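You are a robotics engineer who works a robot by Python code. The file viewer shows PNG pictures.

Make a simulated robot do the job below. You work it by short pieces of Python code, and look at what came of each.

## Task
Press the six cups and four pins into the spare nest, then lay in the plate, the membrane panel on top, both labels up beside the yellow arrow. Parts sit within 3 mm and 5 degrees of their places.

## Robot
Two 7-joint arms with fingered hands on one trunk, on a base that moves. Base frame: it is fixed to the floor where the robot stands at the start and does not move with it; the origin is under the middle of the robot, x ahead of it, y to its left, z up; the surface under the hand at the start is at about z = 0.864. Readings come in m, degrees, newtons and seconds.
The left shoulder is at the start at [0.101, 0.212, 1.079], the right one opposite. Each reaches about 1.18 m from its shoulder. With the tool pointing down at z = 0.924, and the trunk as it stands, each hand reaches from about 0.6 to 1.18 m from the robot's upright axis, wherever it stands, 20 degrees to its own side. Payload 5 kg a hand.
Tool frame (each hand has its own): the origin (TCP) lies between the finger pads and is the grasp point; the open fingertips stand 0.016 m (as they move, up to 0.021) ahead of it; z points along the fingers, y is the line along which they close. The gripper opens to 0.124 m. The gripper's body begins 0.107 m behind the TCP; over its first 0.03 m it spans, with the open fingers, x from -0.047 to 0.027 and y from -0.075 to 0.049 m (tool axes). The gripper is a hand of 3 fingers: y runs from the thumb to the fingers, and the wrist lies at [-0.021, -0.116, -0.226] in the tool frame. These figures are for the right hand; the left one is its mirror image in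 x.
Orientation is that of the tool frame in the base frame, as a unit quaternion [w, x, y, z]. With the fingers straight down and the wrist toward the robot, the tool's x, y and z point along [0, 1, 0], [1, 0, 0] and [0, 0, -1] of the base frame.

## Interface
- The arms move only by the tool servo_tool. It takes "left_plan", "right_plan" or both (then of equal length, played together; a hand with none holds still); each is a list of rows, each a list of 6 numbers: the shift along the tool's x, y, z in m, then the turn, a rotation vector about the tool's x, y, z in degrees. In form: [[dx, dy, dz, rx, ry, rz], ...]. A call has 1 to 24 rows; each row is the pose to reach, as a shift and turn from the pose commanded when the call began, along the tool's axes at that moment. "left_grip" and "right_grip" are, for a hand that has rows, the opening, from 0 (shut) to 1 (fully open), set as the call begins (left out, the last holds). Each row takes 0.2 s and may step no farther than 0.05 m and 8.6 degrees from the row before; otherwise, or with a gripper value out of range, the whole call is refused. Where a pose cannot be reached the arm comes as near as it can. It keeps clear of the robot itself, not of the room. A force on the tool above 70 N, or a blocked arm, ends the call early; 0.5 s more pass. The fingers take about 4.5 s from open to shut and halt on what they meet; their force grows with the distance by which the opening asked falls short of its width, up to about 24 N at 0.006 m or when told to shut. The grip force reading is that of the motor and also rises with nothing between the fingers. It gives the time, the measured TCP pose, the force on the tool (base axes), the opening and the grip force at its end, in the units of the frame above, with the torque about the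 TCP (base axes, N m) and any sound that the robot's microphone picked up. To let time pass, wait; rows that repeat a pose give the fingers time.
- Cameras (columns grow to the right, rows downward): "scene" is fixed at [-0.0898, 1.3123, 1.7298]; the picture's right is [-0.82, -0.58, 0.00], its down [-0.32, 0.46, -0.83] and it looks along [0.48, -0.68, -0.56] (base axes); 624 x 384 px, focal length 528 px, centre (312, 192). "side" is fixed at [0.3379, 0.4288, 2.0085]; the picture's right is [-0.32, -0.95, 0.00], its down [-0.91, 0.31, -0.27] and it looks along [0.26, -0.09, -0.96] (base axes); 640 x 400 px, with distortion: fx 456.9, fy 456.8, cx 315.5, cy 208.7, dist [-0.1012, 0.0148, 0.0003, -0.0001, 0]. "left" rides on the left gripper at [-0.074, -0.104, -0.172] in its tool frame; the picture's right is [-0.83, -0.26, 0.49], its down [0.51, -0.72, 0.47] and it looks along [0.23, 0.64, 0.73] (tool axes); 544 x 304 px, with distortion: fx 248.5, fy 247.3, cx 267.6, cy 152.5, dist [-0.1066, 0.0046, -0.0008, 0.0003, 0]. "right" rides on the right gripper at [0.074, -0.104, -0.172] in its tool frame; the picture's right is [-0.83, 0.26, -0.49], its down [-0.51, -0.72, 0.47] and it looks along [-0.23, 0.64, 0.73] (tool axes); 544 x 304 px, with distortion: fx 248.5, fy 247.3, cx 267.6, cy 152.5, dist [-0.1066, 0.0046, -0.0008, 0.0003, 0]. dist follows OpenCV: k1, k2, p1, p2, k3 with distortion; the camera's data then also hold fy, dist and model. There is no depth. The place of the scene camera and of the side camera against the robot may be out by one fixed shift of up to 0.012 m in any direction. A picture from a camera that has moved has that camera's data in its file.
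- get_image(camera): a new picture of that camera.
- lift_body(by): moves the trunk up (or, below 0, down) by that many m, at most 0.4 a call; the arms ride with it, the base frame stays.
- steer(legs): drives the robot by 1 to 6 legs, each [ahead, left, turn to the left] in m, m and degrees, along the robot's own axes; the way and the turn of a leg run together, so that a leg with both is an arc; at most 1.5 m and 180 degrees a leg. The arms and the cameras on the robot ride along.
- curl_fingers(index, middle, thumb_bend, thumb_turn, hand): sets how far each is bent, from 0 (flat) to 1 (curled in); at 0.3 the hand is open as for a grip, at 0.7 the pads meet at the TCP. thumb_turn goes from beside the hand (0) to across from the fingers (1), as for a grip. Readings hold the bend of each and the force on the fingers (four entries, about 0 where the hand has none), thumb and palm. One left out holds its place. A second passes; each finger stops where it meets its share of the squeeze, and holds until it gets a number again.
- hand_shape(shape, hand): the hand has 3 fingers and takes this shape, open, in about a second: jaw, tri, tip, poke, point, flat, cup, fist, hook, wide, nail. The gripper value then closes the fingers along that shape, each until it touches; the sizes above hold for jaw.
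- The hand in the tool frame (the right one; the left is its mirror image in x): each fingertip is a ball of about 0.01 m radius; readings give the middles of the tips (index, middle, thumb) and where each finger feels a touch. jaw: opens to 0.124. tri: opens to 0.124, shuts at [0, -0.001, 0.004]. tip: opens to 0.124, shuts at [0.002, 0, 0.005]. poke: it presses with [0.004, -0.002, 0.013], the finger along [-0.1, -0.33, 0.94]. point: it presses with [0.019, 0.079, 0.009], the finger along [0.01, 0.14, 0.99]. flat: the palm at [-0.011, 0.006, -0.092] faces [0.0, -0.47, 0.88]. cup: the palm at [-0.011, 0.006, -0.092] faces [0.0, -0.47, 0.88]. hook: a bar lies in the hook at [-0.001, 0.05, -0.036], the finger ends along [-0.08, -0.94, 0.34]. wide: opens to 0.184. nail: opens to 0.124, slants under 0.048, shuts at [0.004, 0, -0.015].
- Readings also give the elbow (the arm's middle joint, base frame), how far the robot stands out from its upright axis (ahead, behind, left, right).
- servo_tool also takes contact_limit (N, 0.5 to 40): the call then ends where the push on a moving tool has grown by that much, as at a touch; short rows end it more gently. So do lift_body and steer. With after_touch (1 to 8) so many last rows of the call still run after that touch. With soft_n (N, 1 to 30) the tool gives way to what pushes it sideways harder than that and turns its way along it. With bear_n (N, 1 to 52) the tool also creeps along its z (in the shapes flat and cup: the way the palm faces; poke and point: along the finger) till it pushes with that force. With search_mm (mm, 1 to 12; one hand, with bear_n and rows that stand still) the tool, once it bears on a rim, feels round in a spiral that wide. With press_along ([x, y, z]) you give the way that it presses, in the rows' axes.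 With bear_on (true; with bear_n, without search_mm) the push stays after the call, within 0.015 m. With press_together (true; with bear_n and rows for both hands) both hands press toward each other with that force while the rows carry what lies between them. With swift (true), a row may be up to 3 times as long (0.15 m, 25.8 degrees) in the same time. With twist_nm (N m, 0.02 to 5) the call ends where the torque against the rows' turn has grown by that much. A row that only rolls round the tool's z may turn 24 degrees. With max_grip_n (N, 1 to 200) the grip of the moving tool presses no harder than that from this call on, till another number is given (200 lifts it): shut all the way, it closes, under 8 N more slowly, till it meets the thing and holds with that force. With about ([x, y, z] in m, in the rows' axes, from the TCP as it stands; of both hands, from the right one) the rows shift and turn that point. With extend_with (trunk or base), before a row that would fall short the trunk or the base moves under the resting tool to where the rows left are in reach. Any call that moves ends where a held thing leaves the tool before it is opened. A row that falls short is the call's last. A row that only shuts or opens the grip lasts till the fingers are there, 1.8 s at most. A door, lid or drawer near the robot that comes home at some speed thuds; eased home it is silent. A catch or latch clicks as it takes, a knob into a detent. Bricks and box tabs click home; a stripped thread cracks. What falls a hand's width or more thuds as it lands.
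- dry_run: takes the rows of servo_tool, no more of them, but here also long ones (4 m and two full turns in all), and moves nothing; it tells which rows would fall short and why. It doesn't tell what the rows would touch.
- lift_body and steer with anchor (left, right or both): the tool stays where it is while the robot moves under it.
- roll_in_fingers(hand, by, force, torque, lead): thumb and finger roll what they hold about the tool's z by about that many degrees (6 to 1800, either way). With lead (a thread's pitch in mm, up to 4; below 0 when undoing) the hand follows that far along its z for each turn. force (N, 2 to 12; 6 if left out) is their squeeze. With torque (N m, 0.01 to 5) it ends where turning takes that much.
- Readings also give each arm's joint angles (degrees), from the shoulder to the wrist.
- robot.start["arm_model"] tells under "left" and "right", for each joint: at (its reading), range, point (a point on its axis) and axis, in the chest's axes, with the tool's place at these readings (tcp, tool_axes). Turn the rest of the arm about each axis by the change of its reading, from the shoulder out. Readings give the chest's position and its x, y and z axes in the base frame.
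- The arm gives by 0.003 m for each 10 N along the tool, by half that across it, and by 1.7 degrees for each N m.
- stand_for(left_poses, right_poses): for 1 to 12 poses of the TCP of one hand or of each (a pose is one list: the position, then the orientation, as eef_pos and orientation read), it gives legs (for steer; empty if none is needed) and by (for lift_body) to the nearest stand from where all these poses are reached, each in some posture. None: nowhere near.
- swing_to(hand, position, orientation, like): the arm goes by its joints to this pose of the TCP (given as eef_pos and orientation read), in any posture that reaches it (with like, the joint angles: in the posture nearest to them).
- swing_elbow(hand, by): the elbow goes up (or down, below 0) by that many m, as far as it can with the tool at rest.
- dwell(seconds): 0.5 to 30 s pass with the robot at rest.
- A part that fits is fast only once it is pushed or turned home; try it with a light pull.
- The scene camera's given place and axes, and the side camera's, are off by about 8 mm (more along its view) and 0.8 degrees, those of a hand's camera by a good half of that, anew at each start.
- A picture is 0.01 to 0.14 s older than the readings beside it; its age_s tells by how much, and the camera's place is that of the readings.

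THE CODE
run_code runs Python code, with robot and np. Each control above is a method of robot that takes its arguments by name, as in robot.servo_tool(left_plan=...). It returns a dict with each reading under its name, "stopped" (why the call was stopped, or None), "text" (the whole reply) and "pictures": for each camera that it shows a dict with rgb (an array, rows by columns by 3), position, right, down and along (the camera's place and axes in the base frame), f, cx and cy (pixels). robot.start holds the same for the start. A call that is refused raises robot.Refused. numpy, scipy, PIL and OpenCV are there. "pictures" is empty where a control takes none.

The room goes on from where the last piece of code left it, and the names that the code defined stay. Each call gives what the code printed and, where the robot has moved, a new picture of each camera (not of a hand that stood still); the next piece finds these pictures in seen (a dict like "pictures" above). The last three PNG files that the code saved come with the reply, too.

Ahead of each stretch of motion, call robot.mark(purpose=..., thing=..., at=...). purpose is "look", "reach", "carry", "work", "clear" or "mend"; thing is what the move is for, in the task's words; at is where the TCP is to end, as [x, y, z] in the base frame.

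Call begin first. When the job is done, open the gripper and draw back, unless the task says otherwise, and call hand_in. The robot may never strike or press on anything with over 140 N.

Request:
begin()

```text
The code runs in /workdir/runs/start0.
time_s: 0.0
left_eef_pos: [0.492, 0.5155, 1.1832]
left_orientation: [-0.001, 0.707, 0.707, 0.0]
left_force: [0.0, -0.6, -0.4]
left_wrist_torque: [-0.04, -0.02, -0.01]
left_grip_width: 0.1237
left_grasp_force: 0.0
left_shape: jaw
left_bend: [0.3, 0.3, 0.3, 0.97]
left_finger forces: [0.0, 0.1, 0.1, 0.1, 0.0, 0.0]
left_fingertips: [[-0.0089, 0.0715, 0.0043], [0.0157, 0.0712, 0.0048], [-0.0005, -0.0718, 0.0024]]
left_joint angles: [39.7, 86.6, 48.6, 117.5, 94.4, -104.3, 25.9]
left_elbow: [0.1231, 0.6915, 1.0784]
right_eef_pos: [0.6502, 0.1201, 1.1168]
right_orientation: [0.0, 0.707, 0.707, -0.001]
right_force: [-0.3, -0.1, -0.9]
right_wrist_torque: [-0.01, 0.0, 0.01]
right_grip_width: 0.1237
right_grasp_force: 0.0
right_shape: jaw
right_bend: [0.3, 0.3, 0.3, 0.97]
right_finger forces: [0.1, 0.1, 0.0, 0.0, 0.0, 0.0]
right_fingertips: [[0.0096, 0.0709, 0.0039], [-0.016, 0.0724, 0.0047], [0.0005, -0.0722, 0.0017]]
right_joint angles: [133.1, 14.3, -62.9, 108.7, 65.6, -115.2, 81.8]
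right_elbow: [0.5674, -0.2987, 1.1506]
trunk travel left (down, up): [-0.267, 0.296]
robot x, y, heading: [0.0006, -0.004, 0.2]
stands out: [0.746, 0.298, 0.769, 0.379]
chest position: [0.0844, -0.0006, 1.0908]
chest axes: [[0.8034, 0.0, -0.5954], [0.0, 1.0, 0.0], [0.5954, 0.0, 0.8034]]
at 0 s; pictures: scene, right, left, side
```

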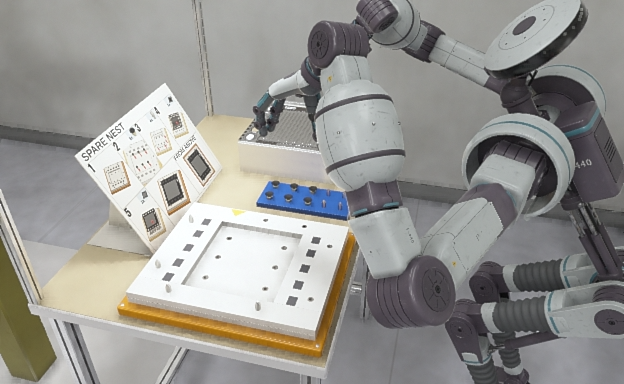

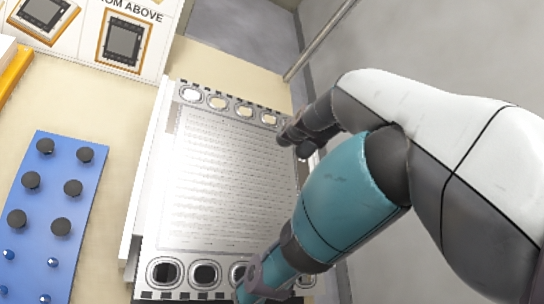

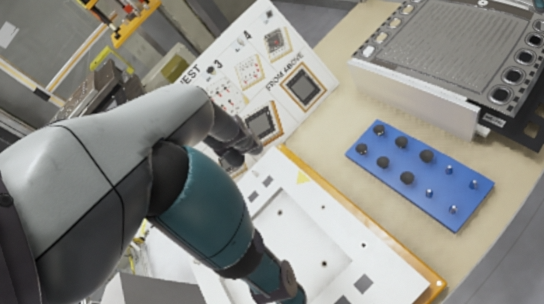

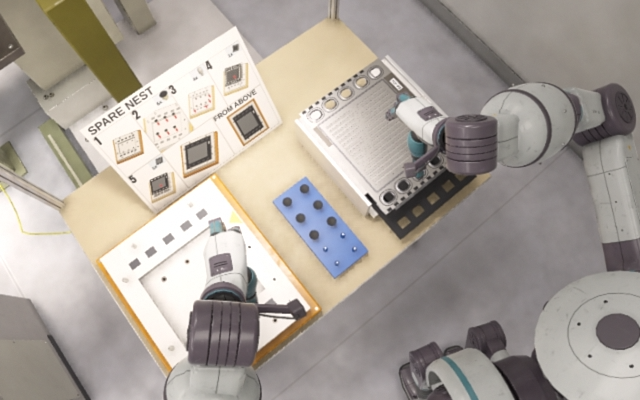

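```python
import cv2, os
from PIL import Image
S = robot.start
print(S.keys())
P0 = S['pictures']
for k,p in P0.items():
    print(k, {kk:(vv if kk!='rgb' else vv.shape) for kk,vv in p.items()})
def crop(p, box, scale, name):
    im = p['rgb'] if isinstance(p,dict) else p
    x0,y0,x1,y1 = box
    c = im[y0:y1, x0:x1]
    c = cv2.resize(c, None, fx=scale, fy=scale, interpolation=cv2.INTER_CUBIC)
    Image.fromarray(c).save(name)
crop(P0['scene'], (60,70,240,260), 6, 'a.png')
crop(P0['side'], (70,20,290,220), 6, 'b.png')
crop(P0['scene'], (100,170,380,370), 5, 'c.png')
print(S['arm_model'])
```

```text
dict_keys(['stopped', 'text', 'time_s', 'left_eef_pos', 'left_orientation', 'left_force', 'left_wrist_torque', 'left_grip_width', 'left_grasp_force', 'left_shape', 'left_bend', 'left_finger forces', 'left_fingertips', 'left_joint angles', 'left_elbow', 'right_eef_pos', 'right_orientation', 'right_force', 'right_wrist_torque', 'right_grip_width', 'right_grasp_force', 'right_shape', 'right_bend', 'right_finger forces', 'right_fingertips', 'right_joint angles', 'right_elbow', 'trunk travel left (down, up)', 'robot x, y, heading', 'stands out', 'chest position', 'chest axes', 'pictures', 'arm_model'])
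scene {'position': array([-0.0898,  1.3123,  1.7298]), 'right': array([-0.8178, -0.5755,  0.    ]), 'down': array([-0.3237,  0.4601, -0.8268]), 'along': array([ 0.4758, -0.6761, -0.5625]), 'f': 527.5, 'cx': 312.0, 'cy': 192.0, 'age_s': 0.05, 'rgb': (384, 624, 3)}
right {'position': array([0.5457, 0.1937, 1.289 ]), 'right': array([ 0.2612, -0.8301,  0.4926]), 'down': array([-0.7227, -0.5065, -0.4703]), 'along': array([ 0.6399, -0.2332, -0.7322]), 'f': 248.5, 'cx': 267.6, 'cy': 152.5, 'fy': 247.3, 'dist': array([-0.1066,  0.0046, -0.0008,  0.0003,  0.    ]), 'model': 'radial', 'age_s': 0.023, 'rgb': (304, 544, 3)}
left {'position': array([0.3886, 0.4425, 1.3539]), 'right': array([-0.2623, -0.83  , -0.4922]), 'down': array([-0.7205,  0.5078, -0.4723]), 'along': array([ 0.6419,  0.2308, -0.7313]), 'f': 248.5, 'cx': 267.6, 'cy': 152.5, 'fy': 247.3, 'dist': array([-0.1066,  0.0046, -0.0008,  0.0003,  0.    ]), 'model': 'radial', 'age_s': 0.033, 'rgb': (304, 544, 3)}
side {'position': array([0.3379, 0.4288, 2.0085]), 'right': array([-0.3216, -0.9469,  0.    ]), 'down': array([-0.9115,  0.3096, -0.2707]), 'along': array([ 0.2563, -0.087 , -0.9627]), 'f': 456.9, 'cx': 315.5, 'cy': 208.7, 'fy': 456.8, 'dist': array([-1.012e-01,  1.480e-02,  3.000e-04, -1.000e-04,  0.000e+00]), 'model': 'radial', 'age_s': 0.041, 'rgb': (400, 640, 3)}
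{'left': {'at': [39.7, 86.65, 48.58, 117.53, 94.38, -104.31, 25.85], 'range': [[-66.0, 170.0], [-23.0, 147.0], [-147.0, 147.0], [2.0, 144.0], [-164.0, 164.0], [-115.0, 115.0], [-172.0, 172.0]], 'point': [[0.02, 0.1279, 0.0], [0.02, 0.2117, 0.0], [0.0254, 0.355, -0.0065], [0.039, 0.6909, 0.0143], [0.0421, 0.6637, 0.1575], [0.0451, 0.5369, 0.4297], [0.0979, 0.5369, 0.4141]], 'axis': [[0.0, -1.0, 0.0], [0.7694, 0.0, 0.6388], [-0.0374, -0.9983, 0.045], [0.9988, -0.0387, -0.0292], [-0.0101, 0.4224, -0.9063], [-0.1235, -0.9, -0.4181], [-0.959, 0.0, 0.2833]], 'slides': [False, False, False, False, False, False, False], 'tcp': [0.2724, 0.5155, 0.3175], 'tool_axes': [[0.0, 1.0, -0.0001], [0.8034, 0.0001, 0.5954], [0.5954, -0.0001, -0.8034]]}, 'right': {'at': [133.12, 14.3, -62.86, 108.74, 65.61, -115.16, 81.81], 'range': [[-66.0, 170.0], [-23.0, 147.0], [-147.0, 147.0], [2.0, 144.0], [-164.0, 164.0], [-115.0, 115.0], [-172.0, 172.0]], 'point': [[0.02, -0.128, 0.0], [0.02, -0.2117, 0.0], [0.1215, -0.2472, 0.0951], [0.353, -0.2989, 0.3342], [0.3229, -0.1707, 0.3969], [0.2116, 0.0983, 0.4704], [0.2644, 0.0983, 0.4548]], 'axis': [[0.0, -1.0, 0.0], [0.6835, 0.0, -0.7299], [0.7073, -0.2469, 0.6623], [-0.6905, -0.442, 0.5726], [-0.3706, 0.896, 0.2447], [0.2806, -0.1431, 0.9491], [0.9589, -0.0005, -0.2836]], 'slides': [False, False, False, False, False, False, False], 'tcp': [0.4389, 0.1196, 0.3581], 'tool_axes': [[0.0007, 1.0, 0.0005], [0.8036, -0.0008, 0.5951], [0.5951, 0.0, -0.8036]]}}
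at 0 s; pictures: a.png, b.png, c.png
```

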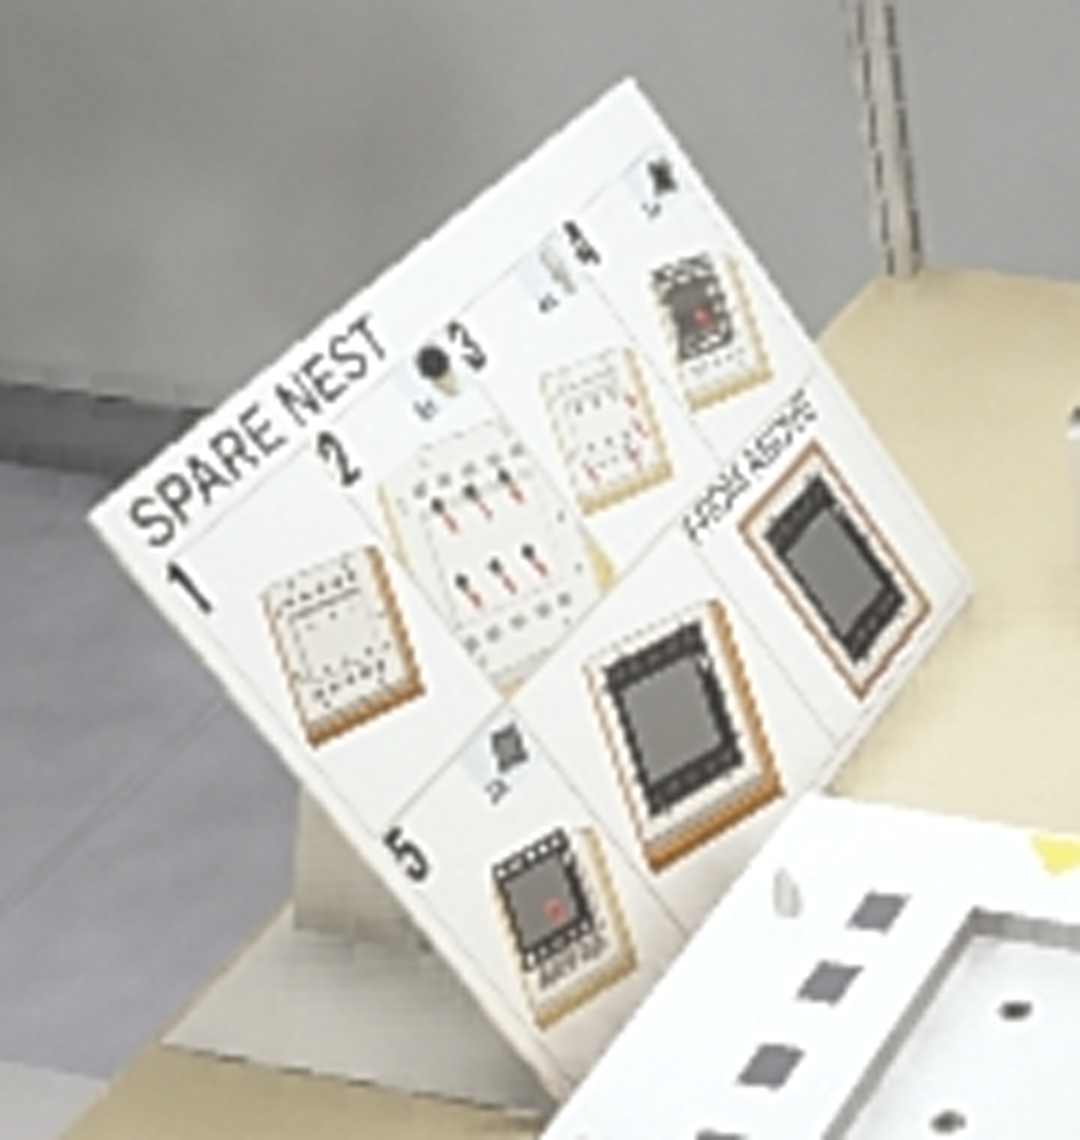

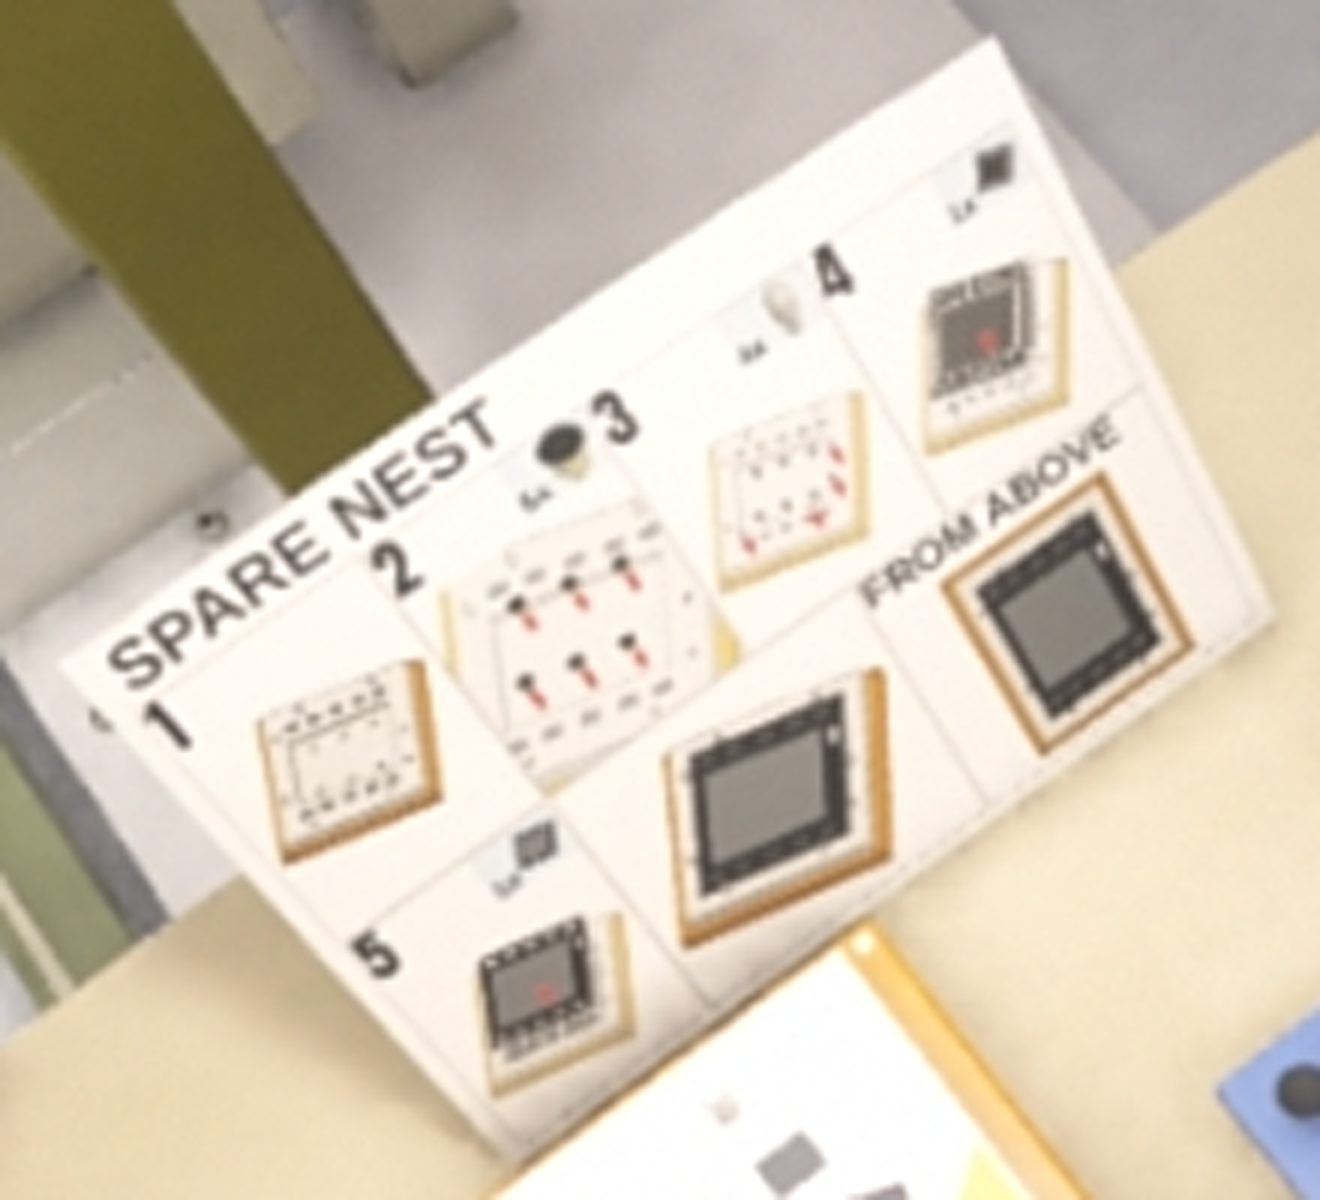

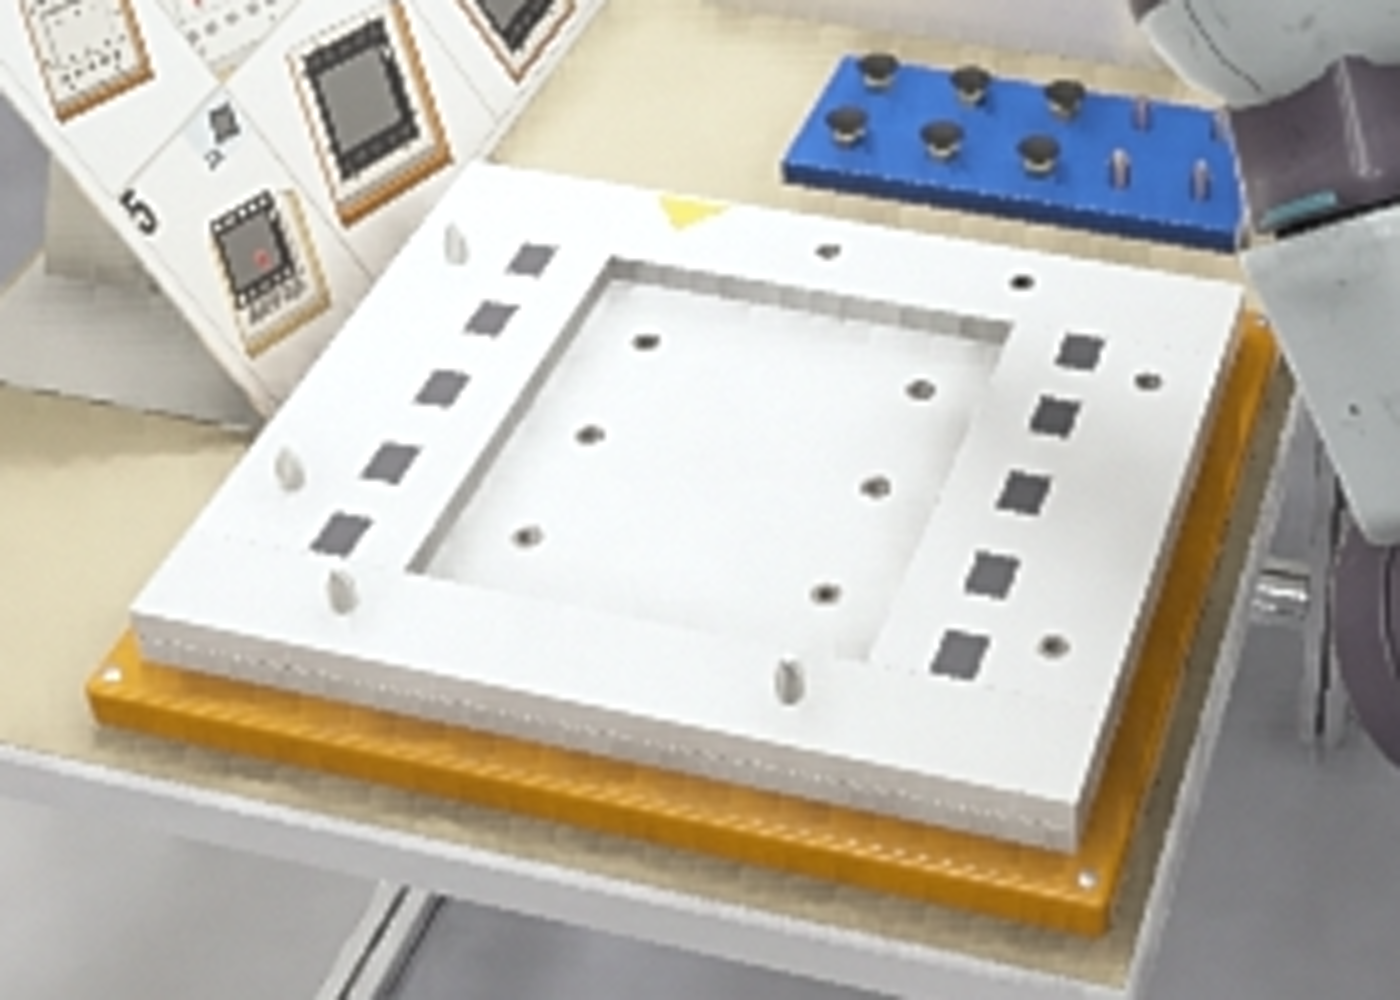

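```python
crop(P0['side'], (260,40,500,290), 5, 'a.png')
crop(P0['right'], (0,0,340,304), 4, 'b.png')
crop(P0['left'], (270,0,544,304), 4, 'c.png')
```

```text
at 0 s; pictures: a.png, b.png, c.png
```

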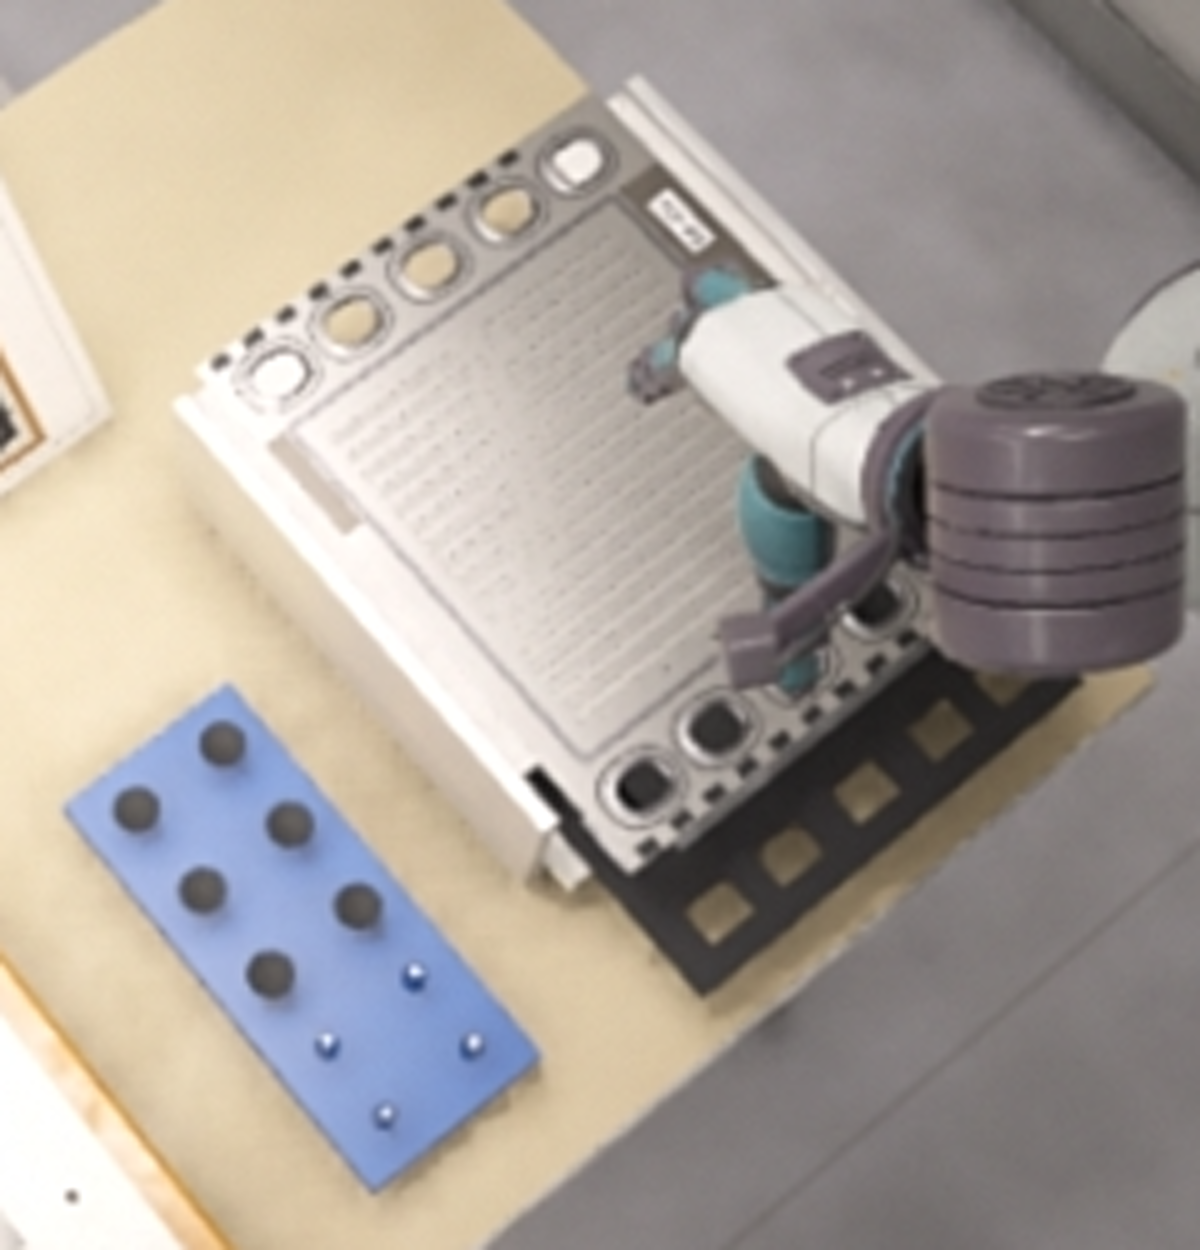

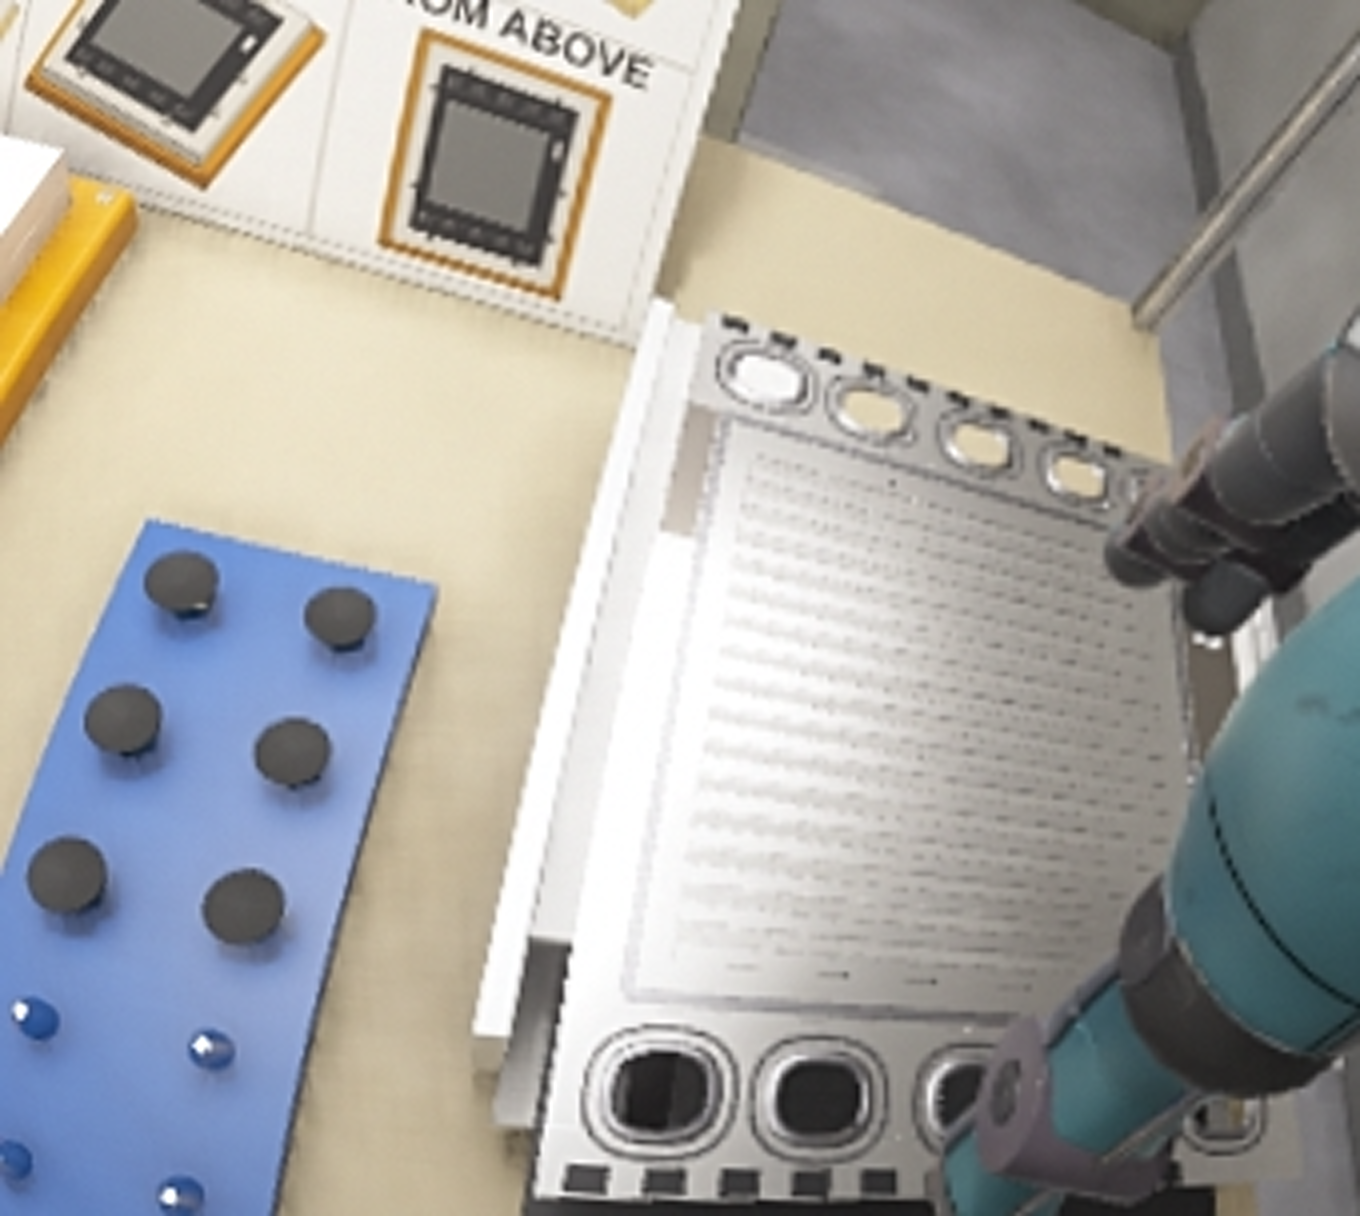

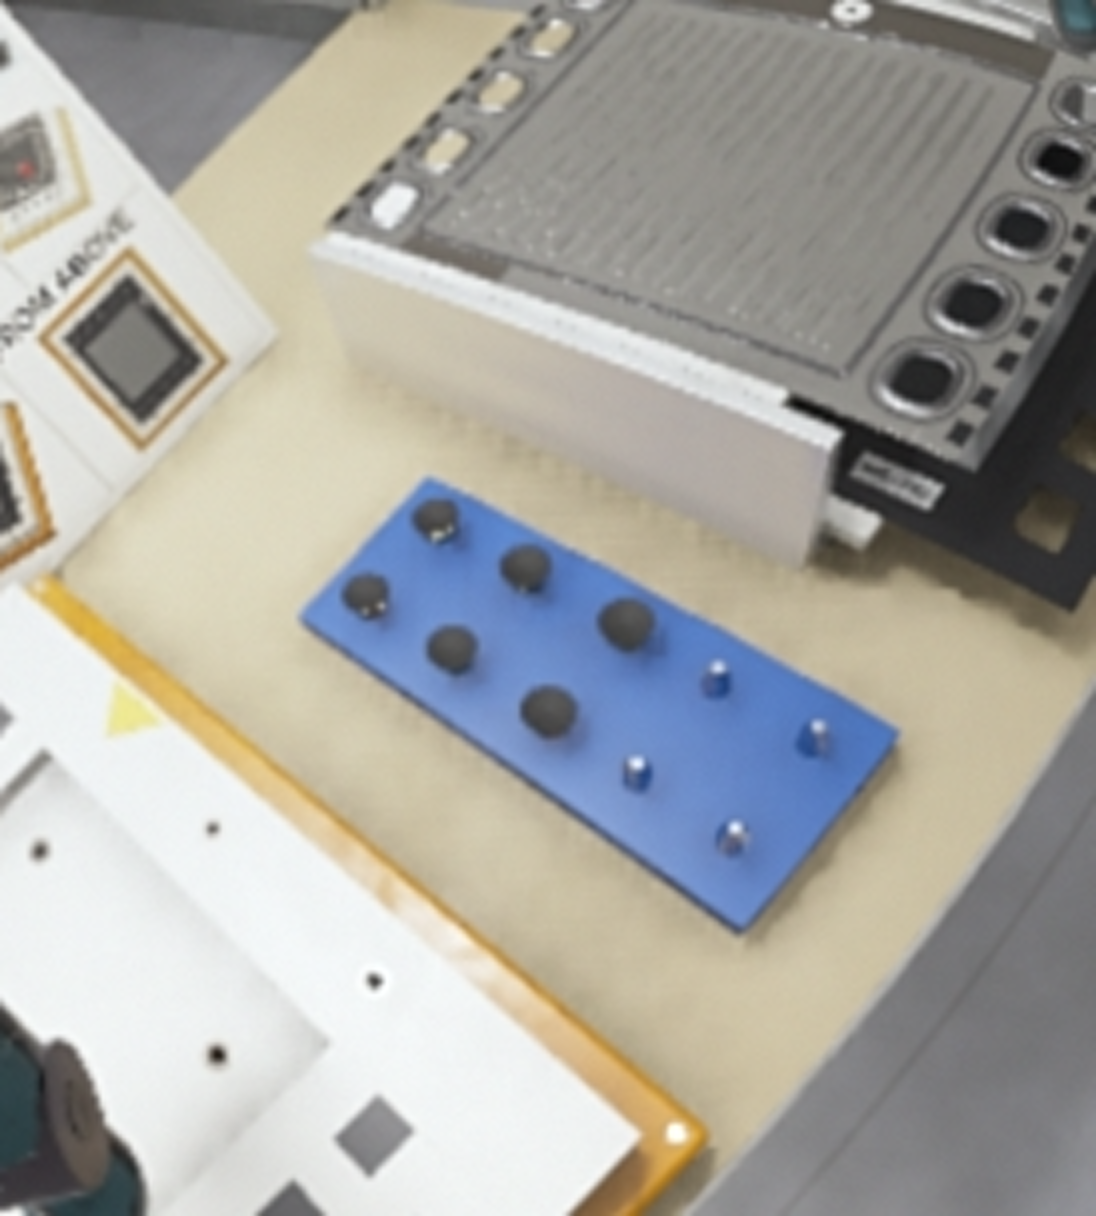

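```python
from scipy.spatial.transform import Rotation as Rot
from scipy.optimize import least_squares
np.set_printoptions(precision=4, suppress=True, linewidth=160)
def camR(p): return np.array([p['right'],p['down'],p['along']],float)  # rows
def Kof(p): return np.array([[p['f'],0,p['cx']],[0,p.get('fy',p['f']),p['cy']],[0,0,1.]])
def Dof(p): return np.array(p.get('dist',np.zeros(5)),float)
def proj(p, X):
    X=np.atleast_2d(np.array(X,float))
    c=(X-p['position'])@camR(p).T
    x=c[:,0]/c[:,2]; y=c[:,1]/c[:,2]
    k1,k2,p1,p2,k3=Dof(p); r2=x*x+y*y
    s=1+k1*r2+k2*r2**2+k3*r2**3
    xd=x*s+2*p1*x*y+p2*(r2+2*x*x); yd=y*s+p1*(r2+2*y*y)+2*p2*x*y
    return np.stack([p['f']*xd+p['cx'], p.get('fy',p['f'])*yd+p['cy']],1)
def ray(p, uv):
    uv=np.atleast_2d(np.array(uv,float))
    n=cv2.undistortPointsIter(uv.reshape(-1,1,2),Kof(p),Dof(p),None,None,(cv2.TERM_CRITERIA_COUNT|cv2.TERM_CRITERIA_EPS,100,1e-10)).reshape(-1,2)
    d=np.c_[n,np.ones(len(n))]@camR(p)
    return d/np.linalg.norm(d,axis=1,keepdims=True)
def onz(p,uv,z):
    d=ray(p,uv); t=(z-p['position'][2])/d[:,2]
    return p['position']+d*t[:,None]
def tri(obs):
    A=np.zeros((3,3)); b=np.zeros(3)
    for p,uv in obs:
        d=ray(p,uv)[0]; M=np.eye(3)-np.outer(d,d); A+=M; b+=M@p['position']
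    X=np.linalg.solve(A,b)
    return X,[np.round(proj(p,X)[0]-uv,1) for p,uv in obs]
a=robot.get_image(camera='side'); 
print(a.keys())
b=robot.get_image(camera='side')
ia=a['pictures']['side']['rgb'].astype(float); ib=b['pictures']['side']['rgb'].astype(float)
print(np.std(ia-ib), np.std(ia-P0['side']['rgb']), a.get('time_s'), a['text'])
try:
  print(tri([(P0['scene'],(100+847/5,170+122/5)),(P0['side'],(260+136/5,40+808/5)),(P0['right'],(181/4,582/4)),(P0['left'],(270+365/4,594/4))]))
except Exception as e: print(e)
```

```text
dict_keys(['stopped', 'text', 'taken', 'pictures'])
1.1268533152532418 1.1278314694332405 None taken
(array([0.6789, 0.3943, 0.8978]), [array([6.2, 3.7]), array([-2. , -1.1]), array([-0.3, -2.7]), array([-2.9, -4.8])])
at 0 s; pictures: none, as the robot has not moved
```

```python
def grab(cam,n=4):
    ps=[robot.get_image(camera=cam)['pictures'][cam] for i in range(n)]
    p=dict(ps[-1]); p['rgbf']=np.mean([q['rgb'].astype(np.float32) for q in ps],0); p['rgb']=np.clip(p['rgbf']+0.5,0,255).astype(np.uint8)
    return p
A0={c:grab(c,6) for c in ['scene','side','right','left']}
def gcrop(p, box, scale, name, pts=None, step=10, gamma=1.0):
    im = p['rgb'] if isinstance(p,dict) else p
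    x0,y0,x1,y1 = [int(v) for v in box]
    x0=max(x0,0);y0=max(y0,0)
    c = im[y0:y1, x0:x1]
    if gamma!=1: c=(255*(c/255.)**gamma).astype(np.uint8)
    c = np.ascontiguousarray(cv2.resize(c, None, fx=scale, fy=scale, interpolation=cv2.INTER_CUBIC))
    if step:
        for x in range((x0//step+1)*step,x1,step):
            X=int((x-x0+0.5)*scale); cv2.line(c,(X,0),(X,8),(255,0,0),1); cv2.putText(c,str(x),(X-12,20),cv2.FONT_HERSHEY_SIMPLEX,0.38,(255,0,0),1)
        for y in range((y0//step+1)*step,y1,step):
            Y=int((y-y0+0.5)*scale); cv2.line(c,(0,Y),(8,Y),(255,0,0),1); cv2.putText(c,str(y),(10,Y+4),cv2.FONT_HERSHEY_SIMPLEX,0.38,(255,0,0),1)
    if pts is not None:
        for u,v in np.atleast_2d(pts):
            X=int(round((u-x0+0.5)*scale-0.5));Y=int(round((v-y0+0.5)*scale-0.5))
            cv2.drawMarker(c,(X,Y),(0,255,0),cv2.MARKER_CROSS,9,1)
    if name: Image.fromarray(c).save(name)
    return c
def blob(p,uv,r=5,ch=None,frac=0.25):
    # centroid of a dark blob
    im=p.get('rgbf',p['rgb']).astype(float)
    g=im.mean(2) if ch is None else im[...,ch]
    u,v=uv
    for it in range(4):
        x0,y0=int(round(u)),int(round(v))
        ys,xs=np.mgrid[max(y0-r-1,0):min(y0+r+2,g.shape[0]),max(x0-r-1,0):min(x0+r+2,g.shape[1])]
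        w=g[ys,xs]; d=np.hypot(xs-u,ys-v)
        bg=np.median(w[(d>r-1)&(d<=r+1)]); lo=w[d<=r].min()
        t=np.clip(((bg-w)/(bg-lo+1e-6)-frac)/(1-2*frac),0,1)*(d<=r)
        u,v=(t*xs).sum()/t.sum(),(t*ys).sum()/t.sum()
    return np.array([u,v]),t.sum()
gcrop(A0['side'],(90,165,330,380),5,'a.png')
gcrop(A0['left'],(225,135,455,304),6,'b.png')
gcrop(A0['scene'],(230,85,360,225),9,'c.png')
```

```text
at 0 s; pictures: a.png, b.png, c.png
```

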